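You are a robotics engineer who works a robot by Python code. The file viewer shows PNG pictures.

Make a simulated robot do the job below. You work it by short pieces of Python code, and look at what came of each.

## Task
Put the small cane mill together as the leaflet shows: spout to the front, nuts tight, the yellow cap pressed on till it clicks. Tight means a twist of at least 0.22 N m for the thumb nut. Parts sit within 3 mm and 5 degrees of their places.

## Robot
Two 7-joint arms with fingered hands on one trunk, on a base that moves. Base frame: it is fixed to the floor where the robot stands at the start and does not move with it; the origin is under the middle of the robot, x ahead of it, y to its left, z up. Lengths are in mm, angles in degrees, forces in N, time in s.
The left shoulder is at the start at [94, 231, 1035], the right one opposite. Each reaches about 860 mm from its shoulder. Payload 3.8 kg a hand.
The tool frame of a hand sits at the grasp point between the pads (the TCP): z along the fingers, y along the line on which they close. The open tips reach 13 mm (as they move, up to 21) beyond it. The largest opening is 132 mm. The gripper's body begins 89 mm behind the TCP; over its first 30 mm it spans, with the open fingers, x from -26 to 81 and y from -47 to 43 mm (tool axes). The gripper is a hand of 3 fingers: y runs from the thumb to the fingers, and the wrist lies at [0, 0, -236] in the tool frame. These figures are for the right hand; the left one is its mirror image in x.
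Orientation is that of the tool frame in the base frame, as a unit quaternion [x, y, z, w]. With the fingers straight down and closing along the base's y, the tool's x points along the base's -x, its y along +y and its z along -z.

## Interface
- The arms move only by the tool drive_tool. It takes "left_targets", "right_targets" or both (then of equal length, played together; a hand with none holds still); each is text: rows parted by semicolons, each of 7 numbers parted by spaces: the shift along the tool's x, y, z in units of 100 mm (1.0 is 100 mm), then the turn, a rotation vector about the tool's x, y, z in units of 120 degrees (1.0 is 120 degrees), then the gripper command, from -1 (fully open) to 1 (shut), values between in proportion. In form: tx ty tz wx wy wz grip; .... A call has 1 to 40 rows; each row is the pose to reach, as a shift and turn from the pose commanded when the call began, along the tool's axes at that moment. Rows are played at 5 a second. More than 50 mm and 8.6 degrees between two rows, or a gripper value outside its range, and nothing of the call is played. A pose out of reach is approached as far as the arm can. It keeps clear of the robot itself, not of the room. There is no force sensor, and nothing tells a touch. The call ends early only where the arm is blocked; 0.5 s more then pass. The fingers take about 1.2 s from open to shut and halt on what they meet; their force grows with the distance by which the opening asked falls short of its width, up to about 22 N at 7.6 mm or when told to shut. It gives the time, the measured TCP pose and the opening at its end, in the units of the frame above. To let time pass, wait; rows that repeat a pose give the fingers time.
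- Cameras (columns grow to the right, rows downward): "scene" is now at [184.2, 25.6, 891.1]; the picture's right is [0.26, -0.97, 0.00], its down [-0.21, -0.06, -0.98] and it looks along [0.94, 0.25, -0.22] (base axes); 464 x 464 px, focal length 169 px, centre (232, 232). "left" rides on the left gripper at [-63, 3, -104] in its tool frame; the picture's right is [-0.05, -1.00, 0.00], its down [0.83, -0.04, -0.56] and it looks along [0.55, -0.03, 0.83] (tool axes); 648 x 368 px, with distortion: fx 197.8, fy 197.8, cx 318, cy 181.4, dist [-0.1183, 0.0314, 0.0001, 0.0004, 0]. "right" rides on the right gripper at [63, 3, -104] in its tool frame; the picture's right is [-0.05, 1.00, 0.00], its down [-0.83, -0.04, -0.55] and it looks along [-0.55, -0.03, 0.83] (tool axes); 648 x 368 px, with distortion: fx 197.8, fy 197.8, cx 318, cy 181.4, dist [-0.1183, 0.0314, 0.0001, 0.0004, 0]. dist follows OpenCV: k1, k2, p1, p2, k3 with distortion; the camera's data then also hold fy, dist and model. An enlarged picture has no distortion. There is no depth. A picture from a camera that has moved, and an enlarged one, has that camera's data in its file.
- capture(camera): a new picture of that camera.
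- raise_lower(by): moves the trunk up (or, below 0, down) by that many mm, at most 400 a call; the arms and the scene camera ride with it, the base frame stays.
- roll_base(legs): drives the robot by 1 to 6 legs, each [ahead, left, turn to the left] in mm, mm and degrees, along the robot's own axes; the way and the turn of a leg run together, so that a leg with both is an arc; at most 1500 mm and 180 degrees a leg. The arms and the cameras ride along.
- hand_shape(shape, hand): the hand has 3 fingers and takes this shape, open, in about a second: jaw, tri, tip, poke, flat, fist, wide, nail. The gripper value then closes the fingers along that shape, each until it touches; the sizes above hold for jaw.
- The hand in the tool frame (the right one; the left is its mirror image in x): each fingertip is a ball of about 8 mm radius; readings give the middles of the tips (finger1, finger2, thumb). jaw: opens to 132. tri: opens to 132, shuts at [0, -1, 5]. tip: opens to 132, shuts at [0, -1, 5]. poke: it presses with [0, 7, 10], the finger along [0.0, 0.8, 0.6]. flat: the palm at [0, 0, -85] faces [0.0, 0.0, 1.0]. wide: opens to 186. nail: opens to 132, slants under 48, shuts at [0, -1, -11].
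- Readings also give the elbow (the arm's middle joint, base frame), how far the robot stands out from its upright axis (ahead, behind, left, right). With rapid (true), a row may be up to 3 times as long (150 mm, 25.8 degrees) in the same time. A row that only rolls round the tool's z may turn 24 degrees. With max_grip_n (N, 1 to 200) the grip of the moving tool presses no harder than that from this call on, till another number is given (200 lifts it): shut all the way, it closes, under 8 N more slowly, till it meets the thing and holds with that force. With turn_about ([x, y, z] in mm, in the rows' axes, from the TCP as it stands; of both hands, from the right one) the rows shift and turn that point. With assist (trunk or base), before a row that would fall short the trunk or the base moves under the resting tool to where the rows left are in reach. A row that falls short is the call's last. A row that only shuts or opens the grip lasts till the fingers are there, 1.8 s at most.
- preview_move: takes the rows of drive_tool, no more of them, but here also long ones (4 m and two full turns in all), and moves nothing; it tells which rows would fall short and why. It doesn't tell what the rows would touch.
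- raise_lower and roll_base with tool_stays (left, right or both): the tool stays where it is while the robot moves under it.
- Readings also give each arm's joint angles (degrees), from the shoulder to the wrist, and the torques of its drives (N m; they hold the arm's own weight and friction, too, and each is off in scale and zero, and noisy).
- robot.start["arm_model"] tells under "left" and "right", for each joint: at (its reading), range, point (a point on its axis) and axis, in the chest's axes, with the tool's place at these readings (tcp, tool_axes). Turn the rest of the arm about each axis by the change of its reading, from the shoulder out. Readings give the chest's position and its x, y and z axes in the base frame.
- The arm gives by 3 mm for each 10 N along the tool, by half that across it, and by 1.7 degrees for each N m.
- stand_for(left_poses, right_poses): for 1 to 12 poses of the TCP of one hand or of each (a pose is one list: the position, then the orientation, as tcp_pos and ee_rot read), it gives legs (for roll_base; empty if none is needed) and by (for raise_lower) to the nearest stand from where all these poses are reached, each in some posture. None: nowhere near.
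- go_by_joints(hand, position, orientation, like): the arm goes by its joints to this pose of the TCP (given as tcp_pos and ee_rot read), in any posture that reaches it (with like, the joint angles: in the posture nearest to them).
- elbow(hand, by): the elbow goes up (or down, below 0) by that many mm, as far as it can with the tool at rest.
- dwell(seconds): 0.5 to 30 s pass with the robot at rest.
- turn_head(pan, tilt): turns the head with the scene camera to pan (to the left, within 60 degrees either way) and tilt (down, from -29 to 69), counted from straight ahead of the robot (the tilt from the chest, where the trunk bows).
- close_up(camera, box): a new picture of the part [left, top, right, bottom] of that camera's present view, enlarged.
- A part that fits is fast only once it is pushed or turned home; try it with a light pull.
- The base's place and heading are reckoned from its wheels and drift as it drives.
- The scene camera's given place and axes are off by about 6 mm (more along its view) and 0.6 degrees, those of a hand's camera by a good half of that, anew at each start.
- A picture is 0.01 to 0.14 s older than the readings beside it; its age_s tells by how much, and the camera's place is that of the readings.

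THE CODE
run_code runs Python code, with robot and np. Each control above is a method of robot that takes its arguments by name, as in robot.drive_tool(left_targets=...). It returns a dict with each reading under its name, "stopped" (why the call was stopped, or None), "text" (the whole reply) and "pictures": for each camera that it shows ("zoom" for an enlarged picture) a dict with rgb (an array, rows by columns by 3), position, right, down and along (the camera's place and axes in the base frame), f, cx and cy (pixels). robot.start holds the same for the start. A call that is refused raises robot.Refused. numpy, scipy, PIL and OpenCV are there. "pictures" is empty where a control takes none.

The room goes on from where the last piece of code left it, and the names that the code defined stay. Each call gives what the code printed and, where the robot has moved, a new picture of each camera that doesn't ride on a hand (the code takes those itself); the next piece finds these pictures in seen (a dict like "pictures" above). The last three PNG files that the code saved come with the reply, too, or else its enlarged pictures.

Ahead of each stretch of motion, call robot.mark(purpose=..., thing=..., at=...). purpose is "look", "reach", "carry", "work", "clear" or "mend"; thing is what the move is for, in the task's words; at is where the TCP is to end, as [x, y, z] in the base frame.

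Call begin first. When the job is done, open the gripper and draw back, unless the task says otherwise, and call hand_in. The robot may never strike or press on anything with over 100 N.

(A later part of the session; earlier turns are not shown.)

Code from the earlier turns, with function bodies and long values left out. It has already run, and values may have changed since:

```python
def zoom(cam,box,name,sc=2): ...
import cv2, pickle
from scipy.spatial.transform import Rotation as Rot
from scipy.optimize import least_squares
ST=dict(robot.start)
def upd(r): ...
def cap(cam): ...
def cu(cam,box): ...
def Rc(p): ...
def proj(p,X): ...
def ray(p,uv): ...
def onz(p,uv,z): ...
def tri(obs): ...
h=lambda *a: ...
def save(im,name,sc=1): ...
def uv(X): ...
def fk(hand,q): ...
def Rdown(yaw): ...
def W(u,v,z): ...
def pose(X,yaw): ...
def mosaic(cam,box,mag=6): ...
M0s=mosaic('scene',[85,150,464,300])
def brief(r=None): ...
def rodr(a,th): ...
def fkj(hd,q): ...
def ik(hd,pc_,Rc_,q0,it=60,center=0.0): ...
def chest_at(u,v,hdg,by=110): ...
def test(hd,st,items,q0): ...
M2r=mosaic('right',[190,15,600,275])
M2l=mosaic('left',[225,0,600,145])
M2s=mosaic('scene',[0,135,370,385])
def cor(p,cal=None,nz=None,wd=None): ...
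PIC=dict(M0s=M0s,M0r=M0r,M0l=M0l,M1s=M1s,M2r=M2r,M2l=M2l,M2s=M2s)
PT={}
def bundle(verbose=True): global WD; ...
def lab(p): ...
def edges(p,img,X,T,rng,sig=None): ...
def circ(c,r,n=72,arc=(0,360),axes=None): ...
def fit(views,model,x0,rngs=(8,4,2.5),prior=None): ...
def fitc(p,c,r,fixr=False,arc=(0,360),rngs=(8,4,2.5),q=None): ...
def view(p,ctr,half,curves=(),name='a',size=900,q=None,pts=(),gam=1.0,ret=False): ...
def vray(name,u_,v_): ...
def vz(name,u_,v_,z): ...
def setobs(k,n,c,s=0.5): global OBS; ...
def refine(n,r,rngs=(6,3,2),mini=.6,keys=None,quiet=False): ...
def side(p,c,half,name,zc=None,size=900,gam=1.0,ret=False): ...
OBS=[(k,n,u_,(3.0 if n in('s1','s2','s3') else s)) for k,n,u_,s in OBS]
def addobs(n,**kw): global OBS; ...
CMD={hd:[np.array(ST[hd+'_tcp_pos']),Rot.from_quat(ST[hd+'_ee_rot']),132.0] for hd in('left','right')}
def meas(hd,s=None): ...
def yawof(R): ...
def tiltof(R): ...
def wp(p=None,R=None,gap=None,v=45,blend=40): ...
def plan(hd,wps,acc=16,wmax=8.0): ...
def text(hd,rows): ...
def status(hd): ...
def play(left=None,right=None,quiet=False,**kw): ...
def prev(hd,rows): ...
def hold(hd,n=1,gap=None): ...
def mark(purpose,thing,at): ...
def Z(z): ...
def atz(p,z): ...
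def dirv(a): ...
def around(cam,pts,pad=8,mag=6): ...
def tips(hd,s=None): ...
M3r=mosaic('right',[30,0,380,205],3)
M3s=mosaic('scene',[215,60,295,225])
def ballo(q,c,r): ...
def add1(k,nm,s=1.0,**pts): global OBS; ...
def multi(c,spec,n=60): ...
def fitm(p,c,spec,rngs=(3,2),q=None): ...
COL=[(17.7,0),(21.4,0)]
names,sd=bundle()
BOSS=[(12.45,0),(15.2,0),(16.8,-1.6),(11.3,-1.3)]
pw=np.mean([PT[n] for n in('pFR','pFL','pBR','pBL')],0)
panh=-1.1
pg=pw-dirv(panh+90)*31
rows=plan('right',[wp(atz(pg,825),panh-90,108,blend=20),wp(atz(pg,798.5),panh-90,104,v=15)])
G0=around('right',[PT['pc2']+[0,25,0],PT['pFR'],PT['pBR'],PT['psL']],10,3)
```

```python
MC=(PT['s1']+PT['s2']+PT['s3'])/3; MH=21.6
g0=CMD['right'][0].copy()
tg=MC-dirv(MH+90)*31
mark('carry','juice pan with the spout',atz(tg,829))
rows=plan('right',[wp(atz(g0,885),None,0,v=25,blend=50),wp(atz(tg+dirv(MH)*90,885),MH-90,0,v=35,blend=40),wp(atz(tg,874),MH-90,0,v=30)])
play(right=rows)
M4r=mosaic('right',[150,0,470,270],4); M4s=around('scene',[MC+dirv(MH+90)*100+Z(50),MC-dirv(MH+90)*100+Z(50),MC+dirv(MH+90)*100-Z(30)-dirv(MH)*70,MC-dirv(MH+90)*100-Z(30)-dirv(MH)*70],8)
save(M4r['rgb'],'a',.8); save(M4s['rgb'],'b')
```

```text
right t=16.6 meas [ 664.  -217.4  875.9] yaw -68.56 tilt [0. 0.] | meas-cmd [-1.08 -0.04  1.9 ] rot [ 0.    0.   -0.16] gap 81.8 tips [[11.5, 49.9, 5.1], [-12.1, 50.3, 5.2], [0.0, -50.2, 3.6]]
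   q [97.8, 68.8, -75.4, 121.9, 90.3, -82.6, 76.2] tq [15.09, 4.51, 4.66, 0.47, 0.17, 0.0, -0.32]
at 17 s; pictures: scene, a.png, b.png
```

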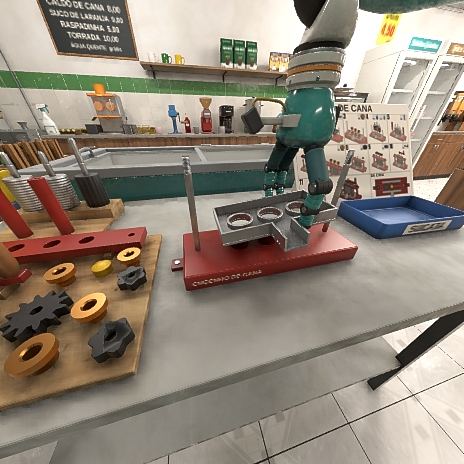

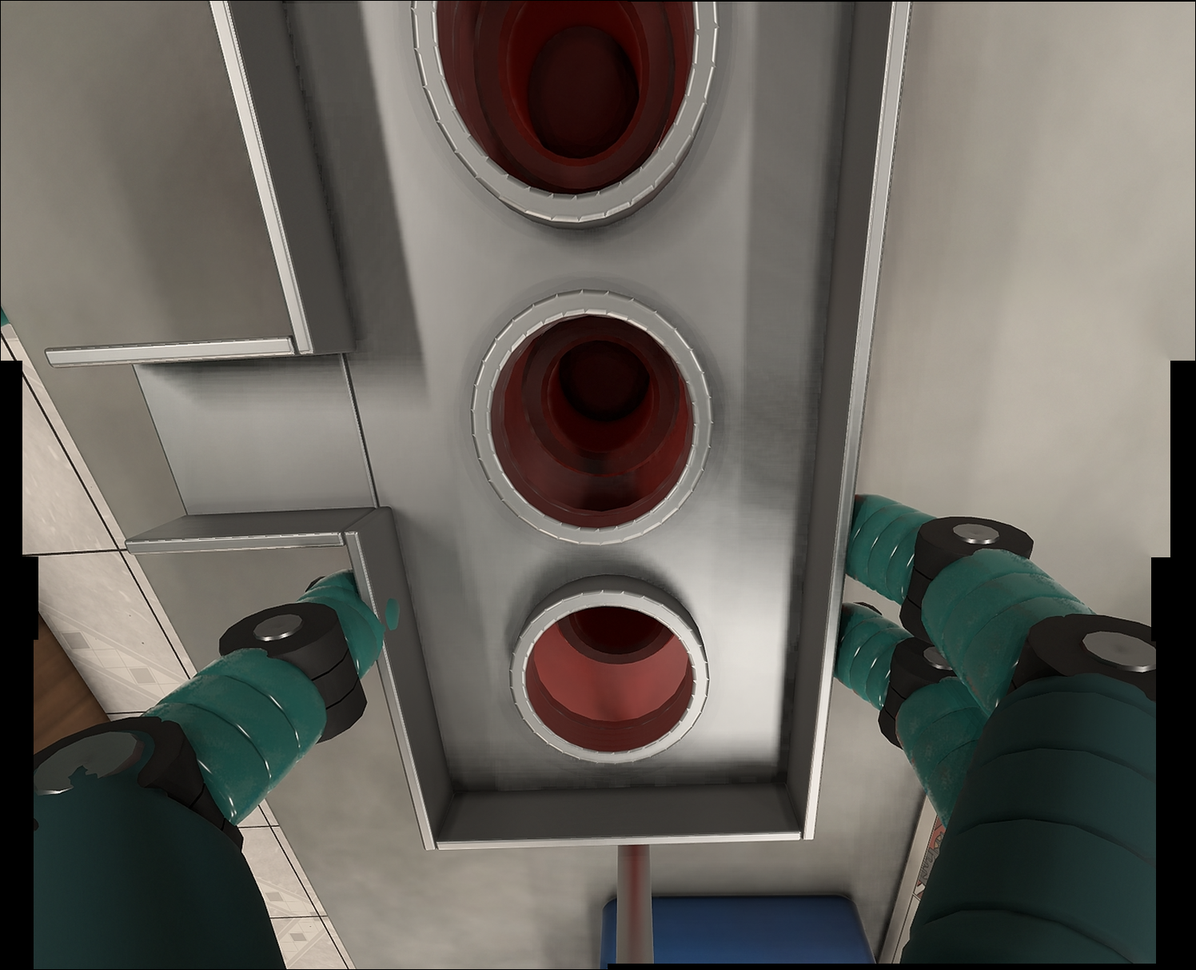

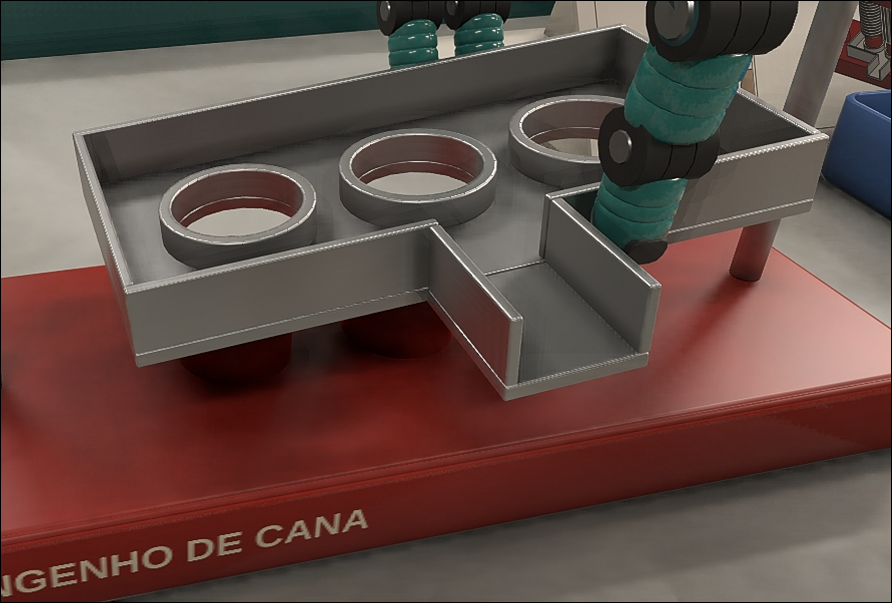

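```python
def seg(A,B,n=20):
    A=np.array(A,float);B=np.array(B,float);t=np.linspace(.05,.95,n)[:,None];return A+(B-A)*t,np.tile((B-A)/np.linalg.norm(B-A),(n,1))
def cat(L): return np.vstack([x[0] for x in L]),np.vstack([x[1] for x in L])
def place(m,x):
    """x: position, heading, tilt about the part's x and y"""
    R=Rot.from_euler('ZYX',[x[3],x[5] if len(x)>4 else 0,x[4] if len(x)>4 else 0],degrees=True).as_matrix(); return m[0]@R.T+np.array(x[:3]),m[1]@R.T
def sil(q,c,r,z0,z1,n=20,axis=None):
    d=np.array(c[:2])-q['position'][:2];D=np.linalg.norm(d);d/=D;e=np.array([d[1],-d[0]]);s=r/D;k=np.sqrt(1-s*s)
    return cat([seg([*(c[:2]+r*(sg*k*e-s*d)),z0],[*(c[:2]+r*(sg*k*e-s*d)),z1],n) for sg in(-1,1)])
PANM=cat([multi([0,b,13],[(17.8,0),(21.3,0)],40) for b in(-51.8,0,51.8)]+[seg([43.4,-89,21.7],[43.4,89,21.7]),seg([-43.4,-89,21.7],[-43.4,-18,21.7]),seg([-43.4,89,21.7],[-43.4,18,21.7]),seg([-43,-89.7,21.7],[43,-89.7,21.7]),seg([-43,89.7,21.7],[43,89.7,21.7]),seg([-45,17,21.7],[-84,17,21.7],8),seg([-45,-17,21.7],[-84,-17,21.7],8)])
x0=[*(meas('right')[0]+dirv(MH+90)*31-Z(18.5)),MH,0,0]
for nm,p in(('a',M4r),('b',M4s)):
    x,i=fit([(cor(p),lab(p))],lambda x,i:place(PANM,x),x0,(14,8,4,2.5),prior=[3,3,3,2,2,2]); print(nm,x,i['inl'],i['med'])
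    view(p,x[:3],100,[place(PANM,x)]+[multi(PT[n],BOSS[:2]) for n in('s1','s2','s3')],nm,gam=.6)
    if nm=='a': xa=x
view(M4r,PT['s2'],30,[],'c',gam=.5)
print(x0,MC)
```

```text
a [ 654.31 -191.07  852.78   21.23   -4.05   -0.8 ] 0.32 0.5
b [ 655.13 -189.22  854.35   20.73   -2.04    1.47] 0.24 0.77
[np.float64(652.588138866775), np.float64(-188.5769289374642), np.float64(857.4), 21.6, 0, 0] [ 653.67 -188.54  840.19]
at 17 s; pictures: a.png, b.png, c.png
```

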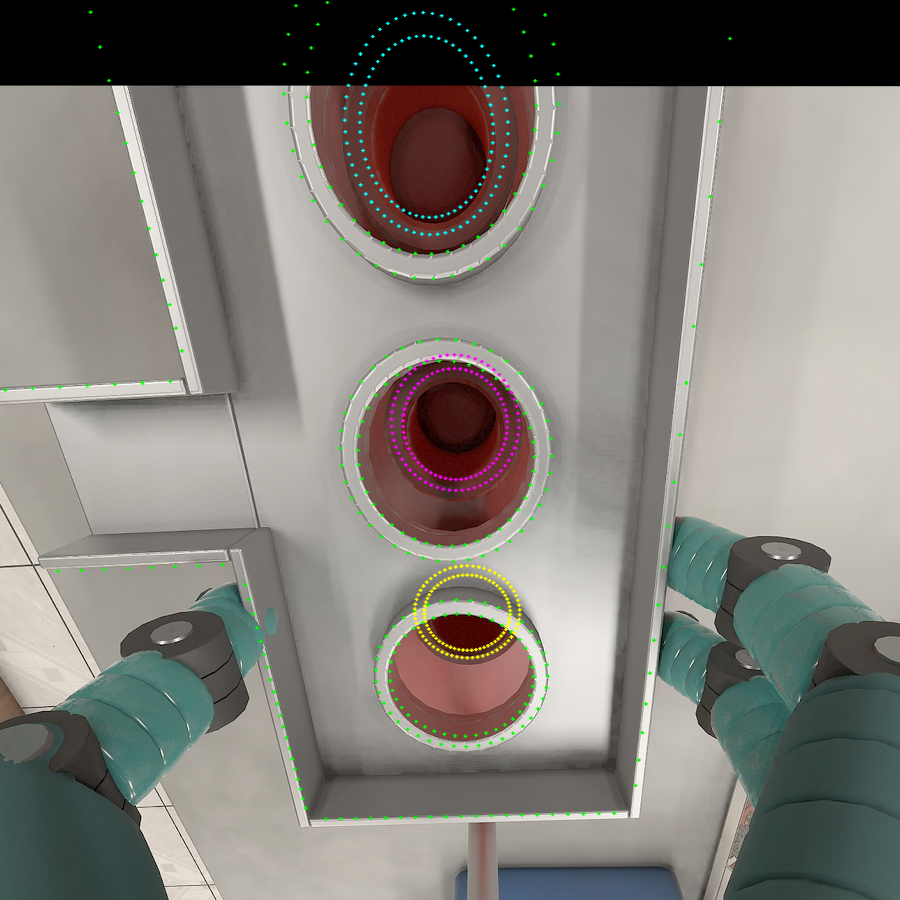

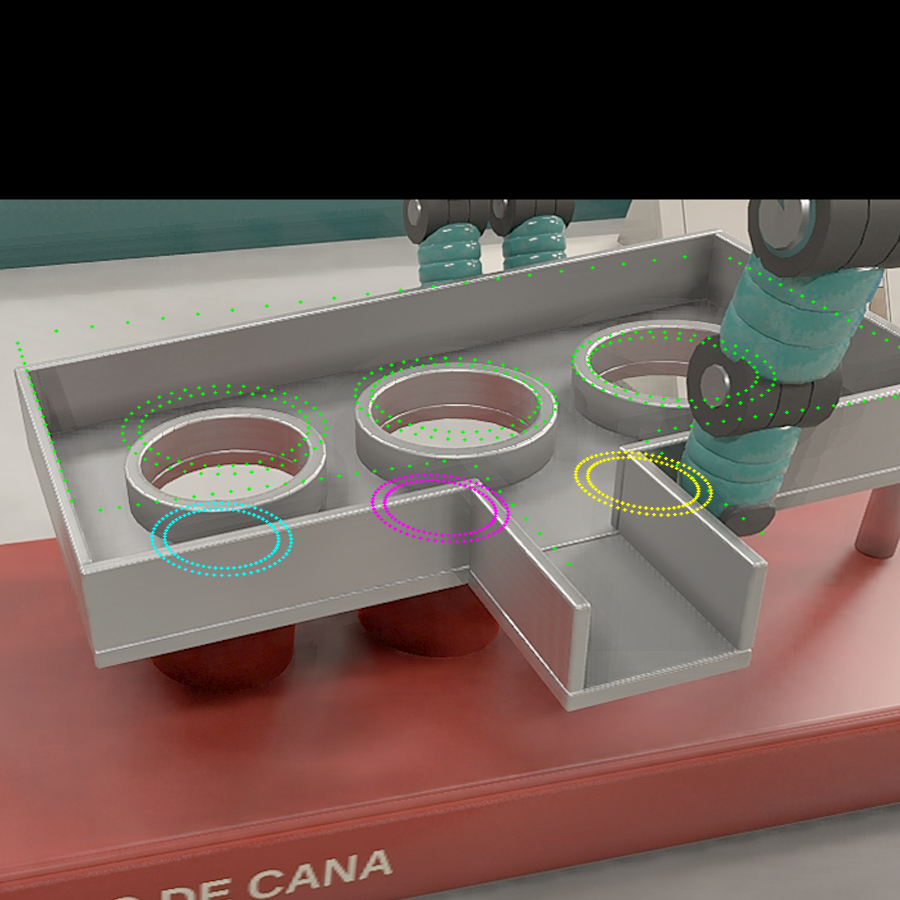

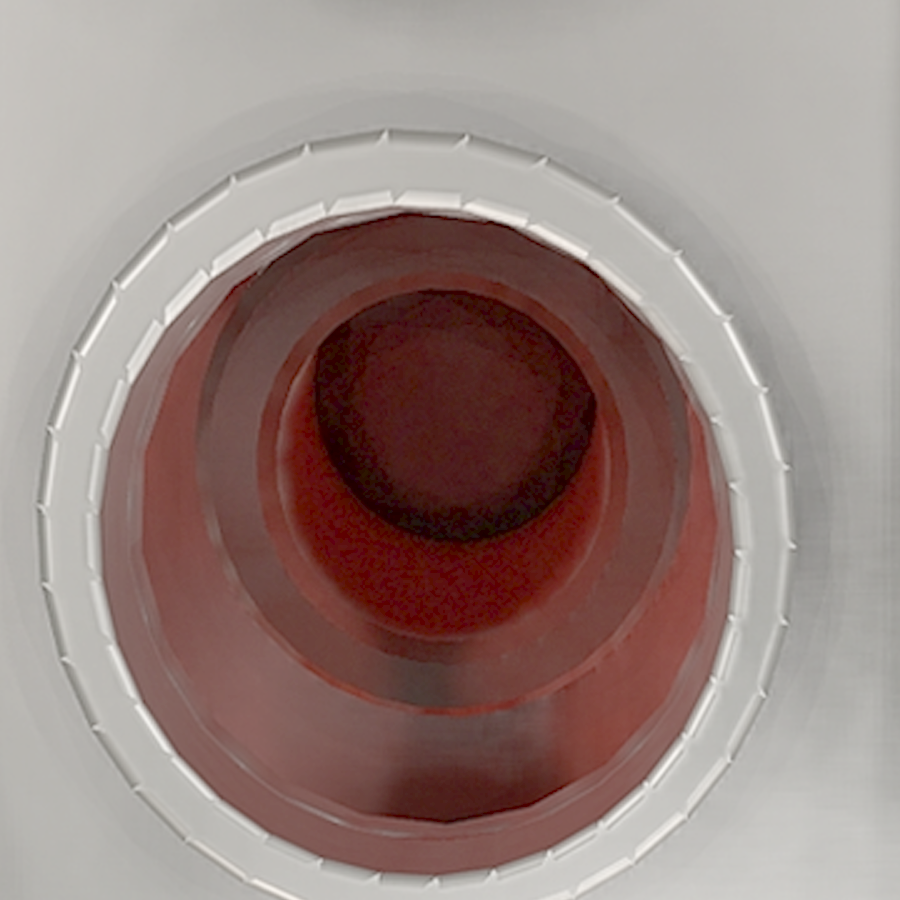

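```python
def pnp(model_pts,obs,x0):
    def res(x):
        X=place((np.array(model_pts,float),np.zeros((len(model_pts),3))),x)[0]
        return np.concatenate([proj(q,X[i])-w for i,(q,w) in enumerate(obs)])
    s=least_squares(res,x0,loss='soft_l1',f_scale=2); return s.x,s.fun
mp=[[-43.4,89.7,21.9],[43.4,89.7,21.9],[43.4,-89.7,21.9],[-84.5,17,21.9],[-84.5,-17,21.9],[0,51.8,13],[0,0,13],[-43.4,-89.7,21.9],[43.4,-89.7,21.9],[-84.5,-17,21.9],[0,0,13],[0,-51.8,13]]
ob=[vray('b',*u_) for u_ in((80,568),(14,366),(720,230),(577,607),(768,565),(225,459),(456,411))]+[vray('a',*u_) for u_ in((301,826),(639,817),(41,567),(446,453),(461,676))]
x1,e=pnp(mp,ob,x0); print(x1,e)
R_={}
for nm,p in(('a',M4r),('b',M4s)):
    x,i=fit([(cor(p),lab(p))],lambda x,i:place(PANM,x),x1,(8,4,2.5),prior=[3,3,3,2,2,2]); print(nm,x,i['inl'],i['med']); R_[nm]=x
    view(p,x[:3],100,[place(PANM,x)],nm,gam=.6)
for n in('s1','s2','s3'):
    c,i=fitm(M4r,PT[n],[(16.8,-1.6),(12.45,0)],(10,6,3)); print(n,c,c-PT[n],i['inl'])
    if n=='s2': c2=c
view(M4r,PT['s2'],30,[multi(c2,BOSS)],'c',gam=.5)
```

```text
[ 654.02 -190.14  852.64   21.33   -6.25   -0.44] [-0.08  0.86 -0.35  1.84  0.67  0.06 -0.41  2.25  2.83 -0.79 -0.14 -2.64 -0.91 -2.79  5.47 -0.79 -2.27 -0.51 -1.49 -0.94  0.6   0.09  1.32  2.46]
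a [ 654.6  -190.75  853.34   21.67   -4.61   -2.85] 0.35 0.56
b [ 654.68 -190.29  852.39   21.32   -6.53   -0.48] 0.65 0.39
s1 [ 634.68 -141.35  840.19] [ 0.81 -0.57  0.  ] 0.17
s2 [ 654.   -188.38  840.2 ] [-0.31  0.19  0.  ] 0.22
s3 [ 672.83 -237.19  840.19] [ 0.01 -0.94  0.  ] 0.18
at 17 s; pictures: a.png, b.png, c.png
```

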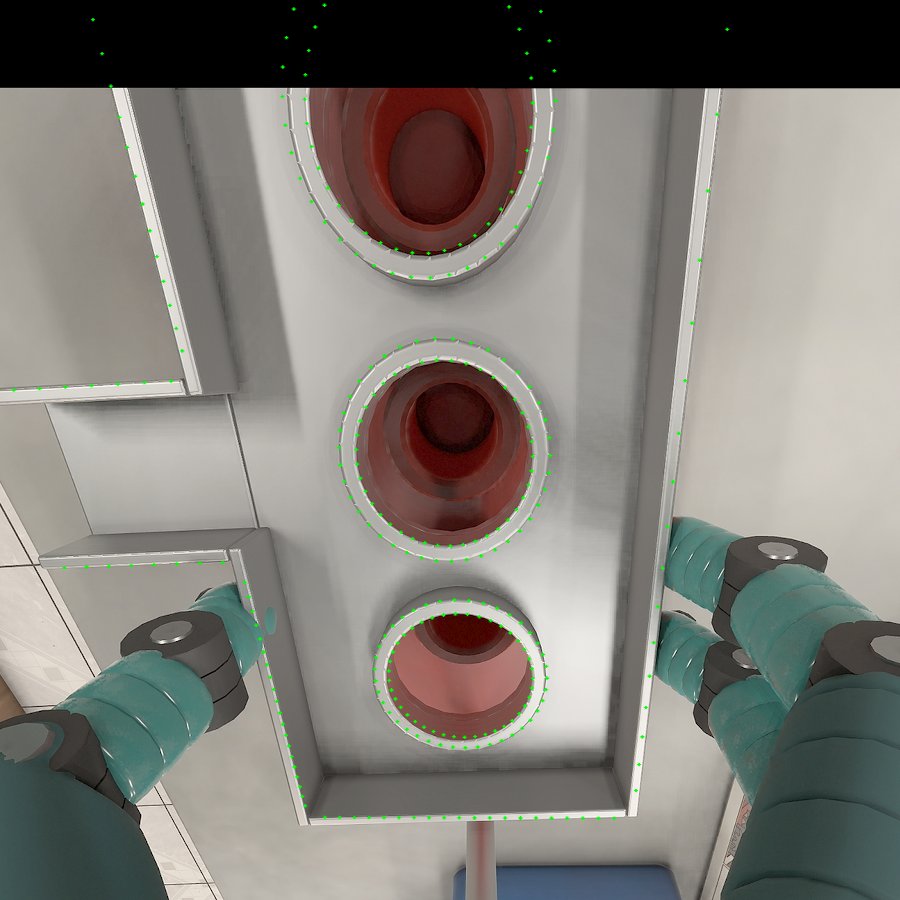

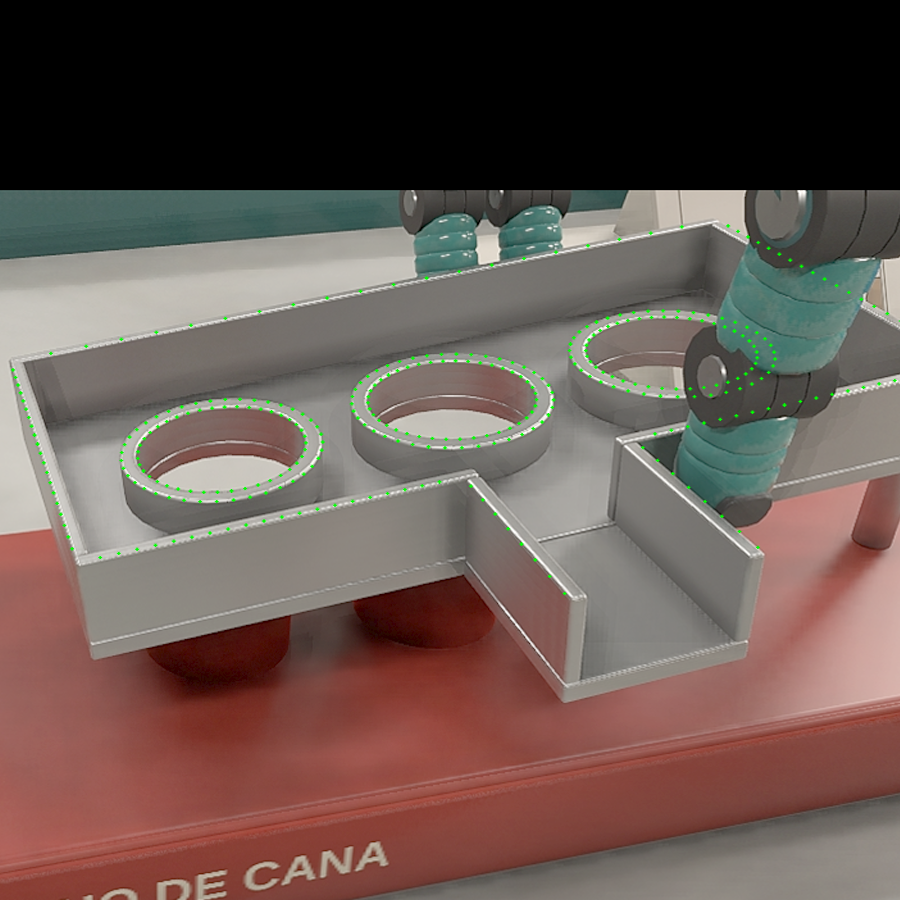

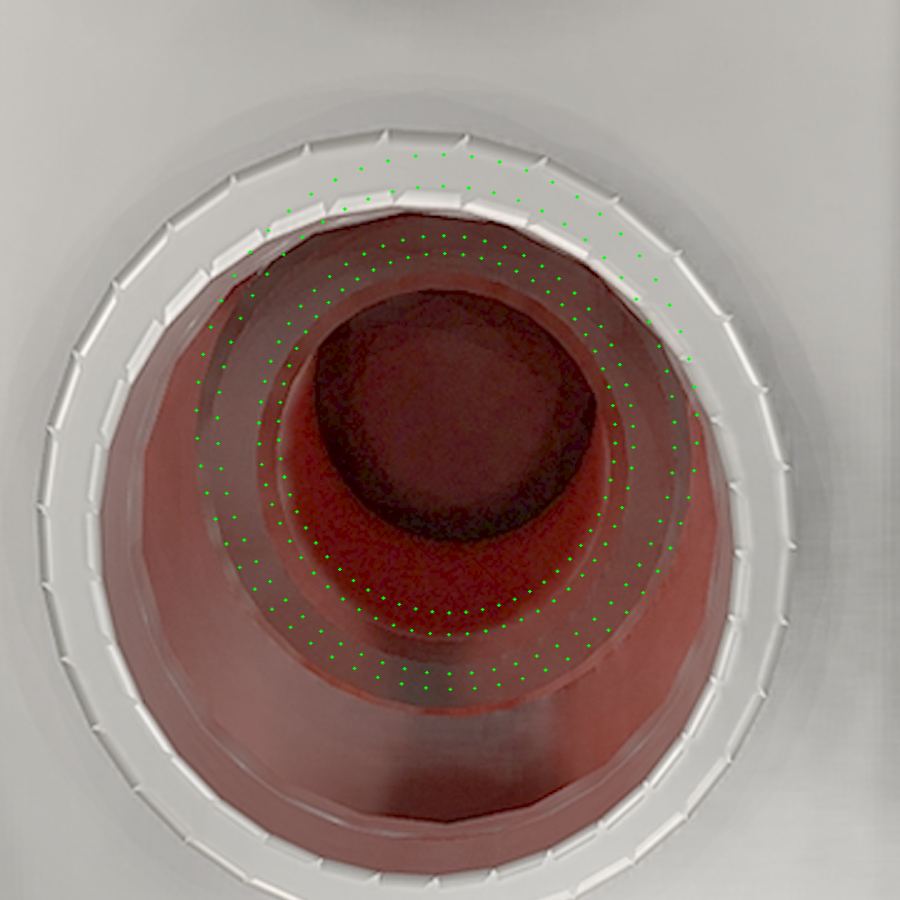

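```python
def score(q,img,X,T,clip=6):
    a=proj(q,X); b=proj(q,X+T*0.01); t=b-a; t/=np.linalg.norm(t,axis=1,keepdims=True); n=np.stack([t[:,1],-t[:,0]],1)
    g=np.stack([a+n,a-n],1).astype(np.float32)-.5
    v=cv2.remap(img,g[...,0],g[...,1],cv2.INTER_LINEAR,borderMode=cv2.BORDER_REPLICATE)
    return np.minimum(np.linalg.norm(v[:,0]-v[:,1],axis=1),clip).mean()
def coarse(q,img,m,half=3,step=.25,clip=8):
    g=np.arange(-half,half+1e-6,step); S=np.array([[score(q,img,m[0]+[dx,dy,0],m[1],clip) for dy in g] for dx in g])
    i,j=np.unravel_index(S.argmax(),S.shape); return np.array([g[i],g[j],0]),S.max(),np.median(S)
def fitm(p,c,spec,rngs=(3,2),q=None,half=3,extra=None):
    q=cor(p) if q is None else q; c=np.array(c,float)
    mod=lambda c:multi(c,spec) if extra is None else cat([multi(c,spec),extra(q,c)])
    if half: c=c+coarse(q,lab(p),mod(c),half,half/14)[0]
    x,i=fit([(q,lab(p))],lambda x,i:mod(np.array([x[0],x[1],c[2]])),c[:2],rngs); return np.array([x[0],x[1],c[2]]),i
def facing(q,c,w=80):
    d=q['position']-c; a=np.degrees(np.arctan2(d[1],d[0])); return (a-w,a+w)
def away(q,c,w=60): a=facing(q,c,0)[0]+180; return (a-w,a+w)
def bossm(q,c,g):
    return cat([multi(c,[(g[0],0),(g[1],0),(g[2],-g[3],facing(q,c)),(g[4],-g[5],away(q,c)),(g[2],-g[6],facing(q,c))],40),sil(q,c,g[2],c[2]-28,c[2]-3,10)])
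BG=[12.45,15.2,16.8,1.6,11.3,1.3,30]
ks=['M2s','M3r','M1s','M2r','M0s']
for it in range(2):
    C={}
    for k in ks:
        for n in('s1','s2','s3'):
            if k=='M3r' and n=='s3': continue
            q=cor(PIC[k]); c=PT[n]+coarse(q,lab(PIC[k]),bossm(q,PT[n],BG),2.5,.2)[0]
            x,i=fit([(q,lab(PIC[k]))],lambda x,i:bossm(q,np.array([x[0],x[1],c[2]]),BG),c[:2],(3,2)); C[k,n]=np.array([x[0],x[1],c[2]])
            if it: print(k,n,C[k,n]-PT[n],i['inl'])
    L=list(C); vs=[(cor(PIC[k]),lab(PIC[k])) for k,n in L]
    BG,i=fit(vs,lambda g,i:bossm(vs[i][0],C[L[i]],g),BG,(2.5,2)); print(BG,i['inl'])
for k,n in C: setobs(k,n,C[k,n],.7)
names,sd=bundle()
for n in('s1','s2','s3','tL','tR'): print(n,PT[n])
view(M2s,PT['s2'],75,[bossm(cor(M2s),PT[n],BG) for n in('s1','s2','s3')],'a',gam=.6)
view(M2r,PT['s2'],75,[bossm(cor(M2r),PT[n],BG) for n in('s1','s2','s3')],'b',gam=.6)
```

```text
[12.46 15.66 16.83  1.91 11.38  1.48 29.81] 0.77
M2s s1 [ 0.81 -0.13  0.  ] 0.84
M2s s2 [-0.29 -0.32  0.  ] 0.88
M2s s3 [ 0.56 -0.6   0.  ] 0.83
M3r s1 [ 0.24 -0.79  0.  ] 0.8
M3r s2 [-0.73 -1.13  0.  ] 0.87
M1s s1 [ 1.29 -0.59  0.  ] 0.9
M1s s2 [ 0.2  -0.85  0.  ] 0.75
M1s s3 [ 1.13 -1.28  0.  ] 0.88
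M2r s1 [ 0.96 -0.12  0.  ] 0.74
M2r s2 [-0.07 -0.29  0.  ] 0.77
M2r s3 [ 0.87 -0.62  0.  ] 0.79
M0s s1 [ 2.5  -1.11  0.  ] 0.65
M0s s2 [ 1.47 -1.46  0.  ] 0.64
M0s s3 [ 2.4  -2.03  0.  ] 0.62
[12.47 15.68 16.84  1.95 11.4   1.54 29.85] 0.79
scene [ -6.5   -5.47 -13.34   0.24   0.41   0.36] +- [1.02 1.83 1.08 0.07 0.12 0.07]
left [ 0.52 -2.74  4.06 -0.36 -0.15 -0.03] +- [1.29 1.48 1.65 0.13 0.11 0.11]
right [ 4.04  3.18 -0.52 -0.13 -0.05  0.11] +- [0.77 1.15 1.55 0.07 0.09 0.11]
WD [ 4.53 -1.79  0.11]
M0l rms 0.81 worst n1 1.9 nz [ 0.13  0.18 -0.03  0.04 -0.   -0.03]
M0r rms 0.97 worst s2 2.3 nz [ 0.12 -0.21  0.11 -0.05  0.04  0.03]
M0s rms 0.46 worst r3 0.9 nz [-0.06  0.09  0.2  -0.03 -0.01 -0.  ]
M1s rms 0.53 worst sp2 1.6 nz [-0.16 -0.07 -0.29 -0.02 -0.01  0.01]
M2l rms 1.26 worst n1 2.6 nz [ 0.06 -0.21 -0.2  -0.04 -0.06  0.04]
M2r rms 0.83 worst n2 2.2 nz [-0.31  0.36  0.43  0.01 -0.01  0.07]
M2s rms 0.63 worst n2 1.7 nz [ 0.2   0.09  0.16  0.05  0.02 -0.  ]
M3r rms 0.63 worst pc2 1.1 nz [ 0.01 -0.22 -0.39 -0.01 -0.04 -0.08]
s1 [ 634.74 -140.96  840.37]
s2 [ 654.16 -188.91  840.38]
s3 [ 673.54 -236.86  840.37]
tL [607.73 -73.58 956.53]
tR [ 700.24 -303.62  956.53]
at 17 s; pictures: a.png, b.png
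```

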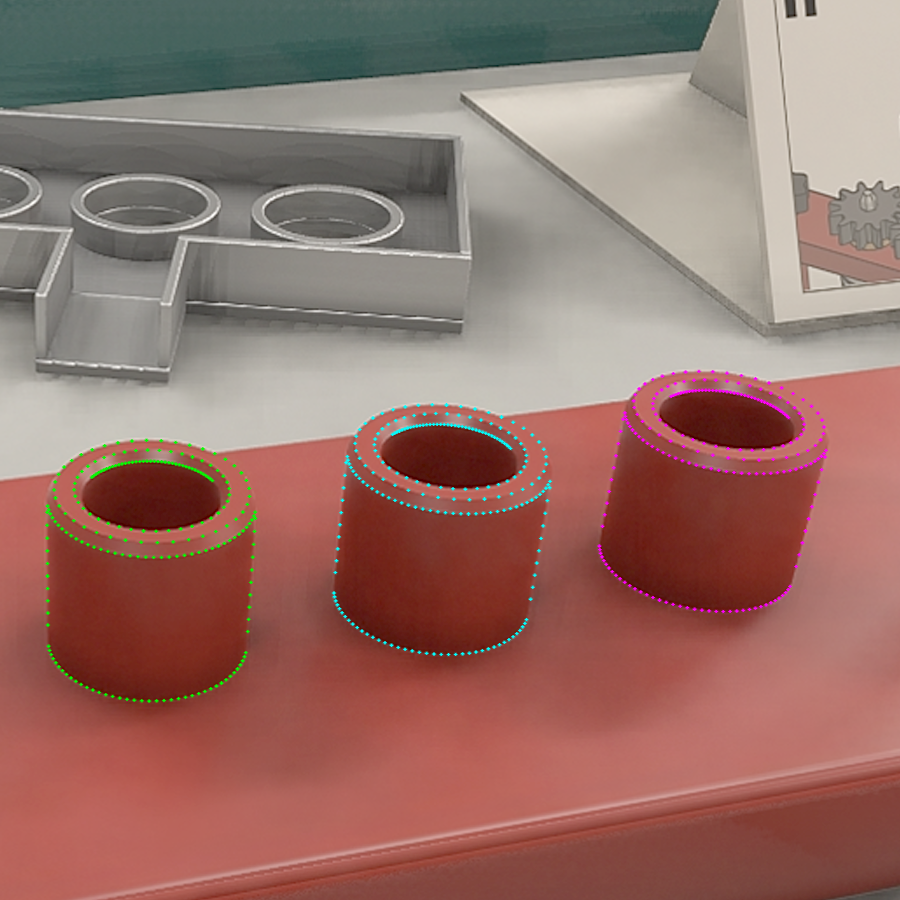

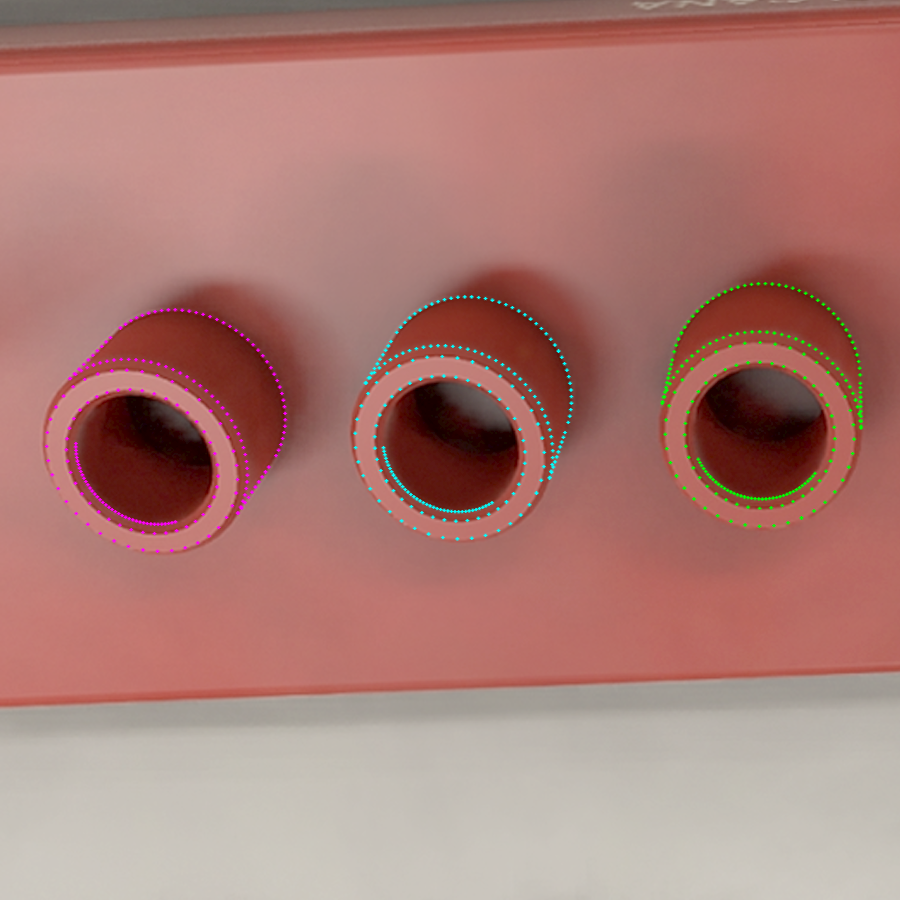

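```python
MC=(PT['s1']+PT['s2']+PT['s3'])/3; d=PT['s1']-PT['s3']; MH=np.degrees(np.arctan2(d[1],d[0]))-90; SP=np.linalg.norm(d)/2; print(MC,MH,SP)
MU,MV=dirv(MH),dirv(MH+90)
def mil(u_,v_,z): return atz(MC+MU*u_+MV*v_,z)
def rel(X): X=np.asarray(X); return np.array([(X-MC)@MU,(X-MC)@MV,X[2]])
print(rel(PT['tL']),rel(PT['tR']))
q=cor(M4r)
m=cat([multi(mil(0,k*SP,MC[2]),[(12.47,0),(15.68,0),(16.84,-1.95),(11.4,-1.54)],50) for k in(1,0,-1)])
img=cv2.GaussianBlur(np.log(M4r['rgb'].astype(np.float32)+8)*60,(0,0),1.2)
d,s1_,s0=coarse(q,img,m,3.5,.25); print(d,s1_,s0)
x,i=fit([(q,img)],lambda x,i:(m[0]+[x[0],x[1],0],m[1]),d[:2],(4,2.5)); print('mill in hand picture',x,i['inl']); dr=np.r_[x,0]
view(M4r,PT['s2'],70,[(m[0]+dr,)],'a',gam=.5)
q=cor(M4s)
m2=cat([multi(mil(0,k*SP,MC[2]-29.85),[(16.84,0,facing(q,mil(0,k*SP,0),70))],40) for k in(1,0)]+[sil(q,mil(0,-124,0),4.8,812,825),multi(mil(0,-124,MC[2]-29.85),[(4.8,0,facing(q,mil(0,-124,0),70))],20)])
img=cv2.GaussianBlur(np.log(M4s['rgb'].astype(np.float32)+8)*60,(0,0),1.2)
d,s1_,s0=coarse(q,img,m2,3.5,.25); print(d,s1_,s0)
x,i=fit([(q,img)],lambda x,i:(m2[0]+[x[0],x[1],0],m2[1]),d[:2],(4,2.5)); print('mill in scene picture',x,i['inl'])
view(M4s,PT['s2'],110,[(m2[0]+np.r_[x,0],)],'b',gam=.6)
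xa,i=fit([(cor(M4r),lab(M4r))],lambda x,i:place(PANM,x),R_['b'],(6,3,2),prior=[2,2,2,1,.15,.15]); print(xa,i['inl'],rel(xa[:3]-dr),rel(R_['b'][:3]-np.r_[x,0]))
view(M4r,xa[:3],100,[place(PANM,xa)],'c',gam=.7)
```

```text
[ 654.15 -188.91  840.38] 22.02784019694579 51.72485172062773
[  0.23 124.32 956.53] [  -0.3  -123.62  956.53]
[ 0.25 -1.25  0.  ] 6.290238 3.8707783
mill in hand picture [ 0.2  -1.34] 0.41
[-1.  0.  0.] 7.630985 4.8795843
mill in scene picture [-0.22 -0.36] 0.78
[ 654.33 -190.7   853.1    20.96   -5.77   -0.41] 0.26 [ -0.18  -0.42 853.1 ] [  0.31  -1.23 852.39]
at 17 s; pictures: a.png, b.png, c.png
```

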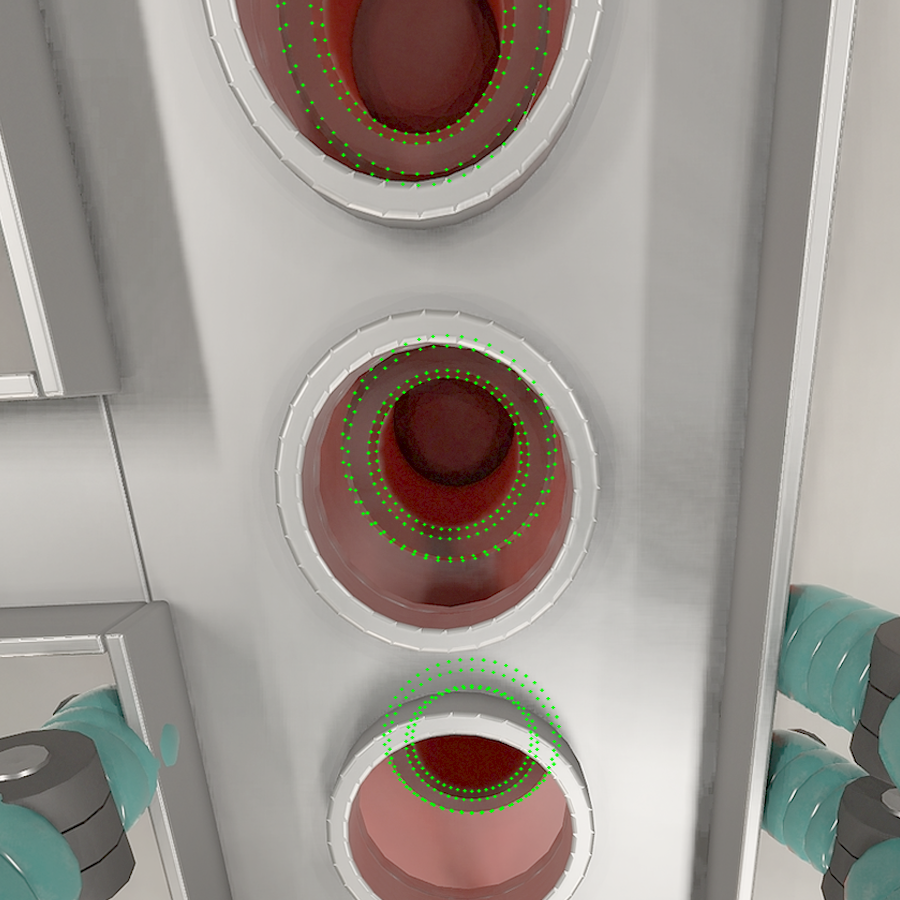

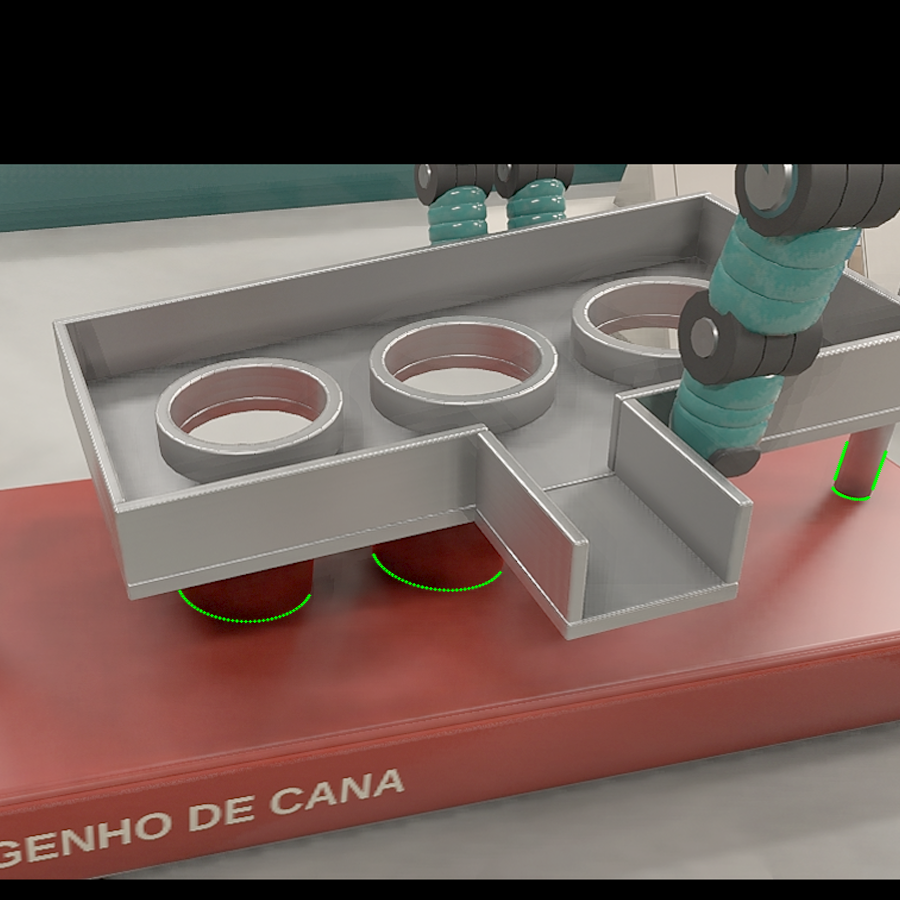

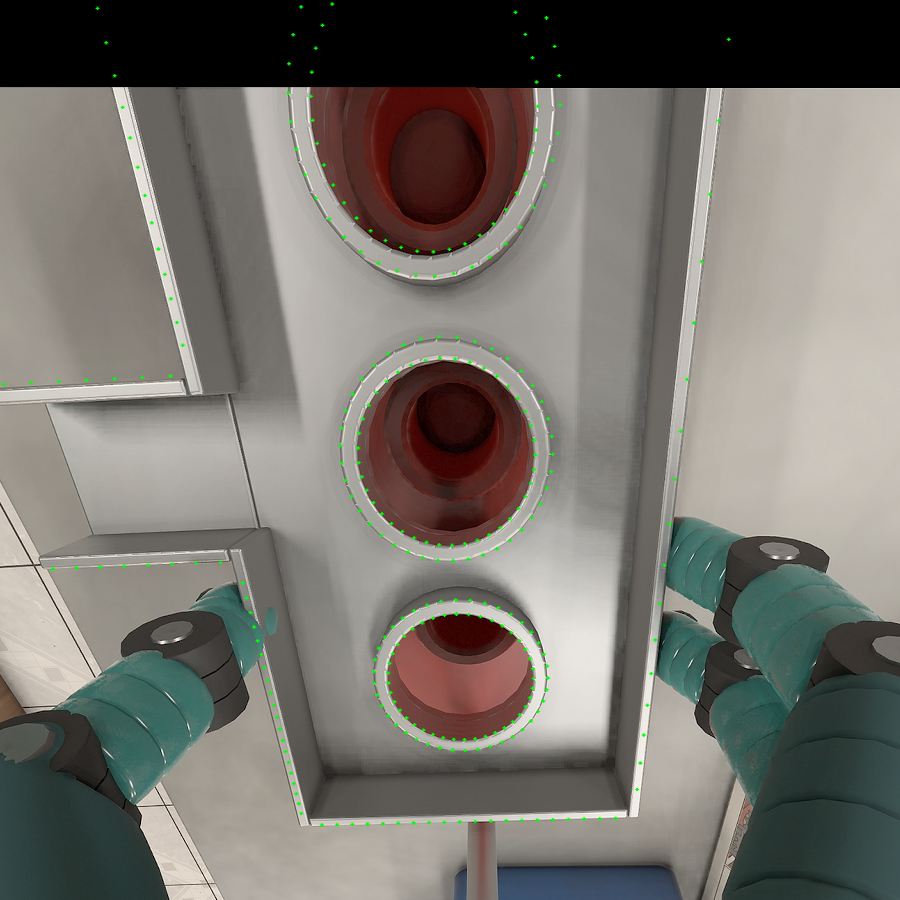

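```python
def carried(hd,c_now,R_now,c_to,R_to):
    """commanded pose that takes the held part from its seen pose to the wanted one"""
    dR=R_to*R_now.inv(); p,R,_=CMD[hd]; return np.array(c_to)+dR.apply(p-c_now),dR*R
eul=lambda h_,ty=0,tx=0:Rot.from_euler('ZYX',[h_,ty,tx],degrees=True)
cn=mil(0.1,-0.7,852.6); Rn=eul(21.3,-0.45,-6.3)
p1,R1=carried('right',cn,Rn,mil(0,0,845),eul(MH))
mark('carry','juice pan with the spout',p1-Z(35))
rows=plan('right',[wp(p1,R1,0,v=10,blend=3),wp(p1-Z(17),R1,0,v=8)])
play(right=rows)
Ms=around('scene',[mil(0,100,880),mil(0,-100,880),mil(-70,100,805),mil(-70,-100,805)],8)
x,i=fit([(cor(Ms),lab(Ms))],lambda x,i:place(PANM,x),[*mil(0,0,828),MH,0,0],(12,6,3,2),prior=[3,3,3,2,2,2]); print(rel(x[:3]),x[3:],i['inl'])
view(Ms,x[:3],110,[place(PANM,x)],'a',gam=.7)
```

```text
right t=18.1 meas [ 665.5 -218.2  846. ] yaw -67.66 tilt [-2.75  5.56] | meas-cmd [-0.54  0.36 -0.  ] rot [-0.1  -0.03  0.01] gap 81.7 tips [[11.8, 51.2, 6.4], [-12.1, 50.3, 5.2], [0.0, -50.2, 3.6]]
   q [92.3, 71.5, -75.9, 121.4, 88.8, -74.1, 70.7] tq [14.4, 5.43, 5.18, 0.8, 0.06, 0.34, -0.25]
[ -0.43  -1.12 826.09] [22.14 -2.37  0.59] 0.53
at 18 s; pictures: scene, a.png
```

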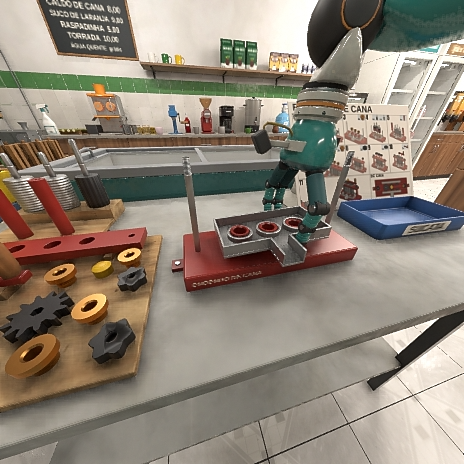

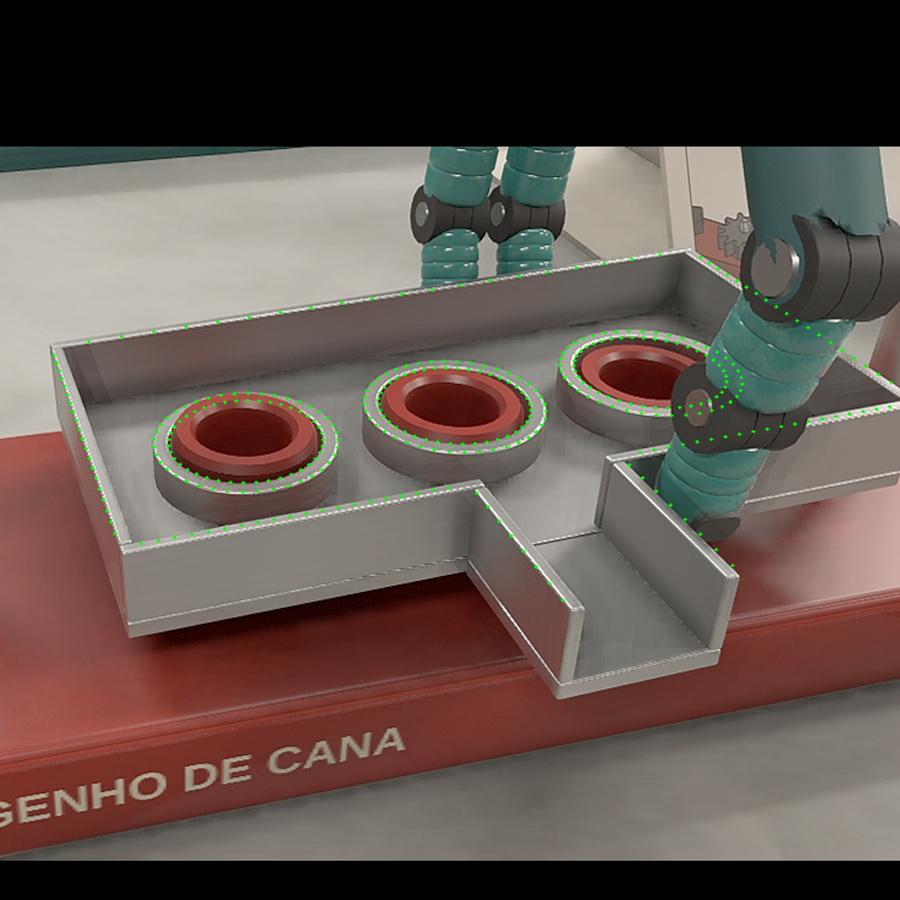

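```python
p=CMD['right'][0].copy()
play(right=plan('right',[wp(p-Z(16.5)+MV*.4,None,0,v=8)]),quiet=True)
mark('clear','juice pan with the spout',p-Z(16.5))
play(right=hold('right',1,104))
Ms=around('scene',[mil(0,100,870),mil(0,-100,870),mil(-70,100,805),mil(-70,-100,805)],8)
x,i=fit([(cor(Ms),lab(Ms))],lambda x,i:place(PANM,x),[*mil(0,0,810.5),MH,0,0],(8,4,2),prior=[3,3,3,2,2,2]); print(rel(x[:3]),x[3:],i['inl'])
view(Ms,x[:3],110,[place(PANM,x)],'a',gam=.7)
def ortho(p,ctr,half,z,name,size=900,hd=None,gam=1.,curves=(),ret=False,q=None):
    """picture laid on the level plane z, the mill's front down"""
    q=cor(p) if q is None else q; a=MH if hd is None else hd; e1,e2=-dirv(a+90),-dirv(a); g=(np.arange(size)+.5)/size*2*half-half
    X=atz(ctr,z)+g[None,:,None]*e1+g[:,None,None]*e2; w=proj(q,X)-.5
    im=cv2.remap(p['rgb'],w[...,0].astype(np.float32),w[...,1].astype(np.float32),cv2.INTER_CUBIC)
    if gam!=1: im=(255*(im/255.)**gam).astype(np.uint8)
    cols=[(0,255,0),(0,255,255),(255,0,255),(255,255,0),(80,160,255),(255,255,255)]
    for j,C in enumerate(curves):
        C=C[0] if isinstance(C,tuple) else C
        for X in C:
            u_=(np.array([(X-ctr)@e1,(X-ctr)@e2])+half)/2/half*size-.5; cv2.circle(im,(int(u_[0]*8),int(u_[1]*8)),9,cols[j%6],-1,cv2.LINE_AA,3)
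    OR[name]=lambda u_,v_:atz(ctr,z)+(u_/size*2*half-half)*e1+(v_/size*2*half-half)*e2
    if ret: return im
    save(im,name)
OR={}
ortho(M2l,W(510,-70,0),170,810,'b',1100)
side(M0s,W(533,-157,800),30,'c',800)
```

```text
right t=20.4 meas [ 665.2 -219.1  830. ] yaw -67.56 tilt [-2.78  5.72] | meas-cmd [-0.69 -0.91  0.5 ] rot [ 0.06 -0.    0.11] gap 103.9 tips [[11.6, 59.3, 5.9], [-12.3, 59.3, 6.5], [0.1, -62.0, 4.3]]
   q [90.6, 70.5, -76.6, 120.7, 86.7, -72.7, 70.8] tq [13.52, 4.98, 4.61, 0.81, 0.07, 0.15, -0.24]
[  0.24  -0.11 809.31] [21.88 -0.33  1.14] 0.51
at 20 s; pictures: scene, a.png, b.png, c.png
```

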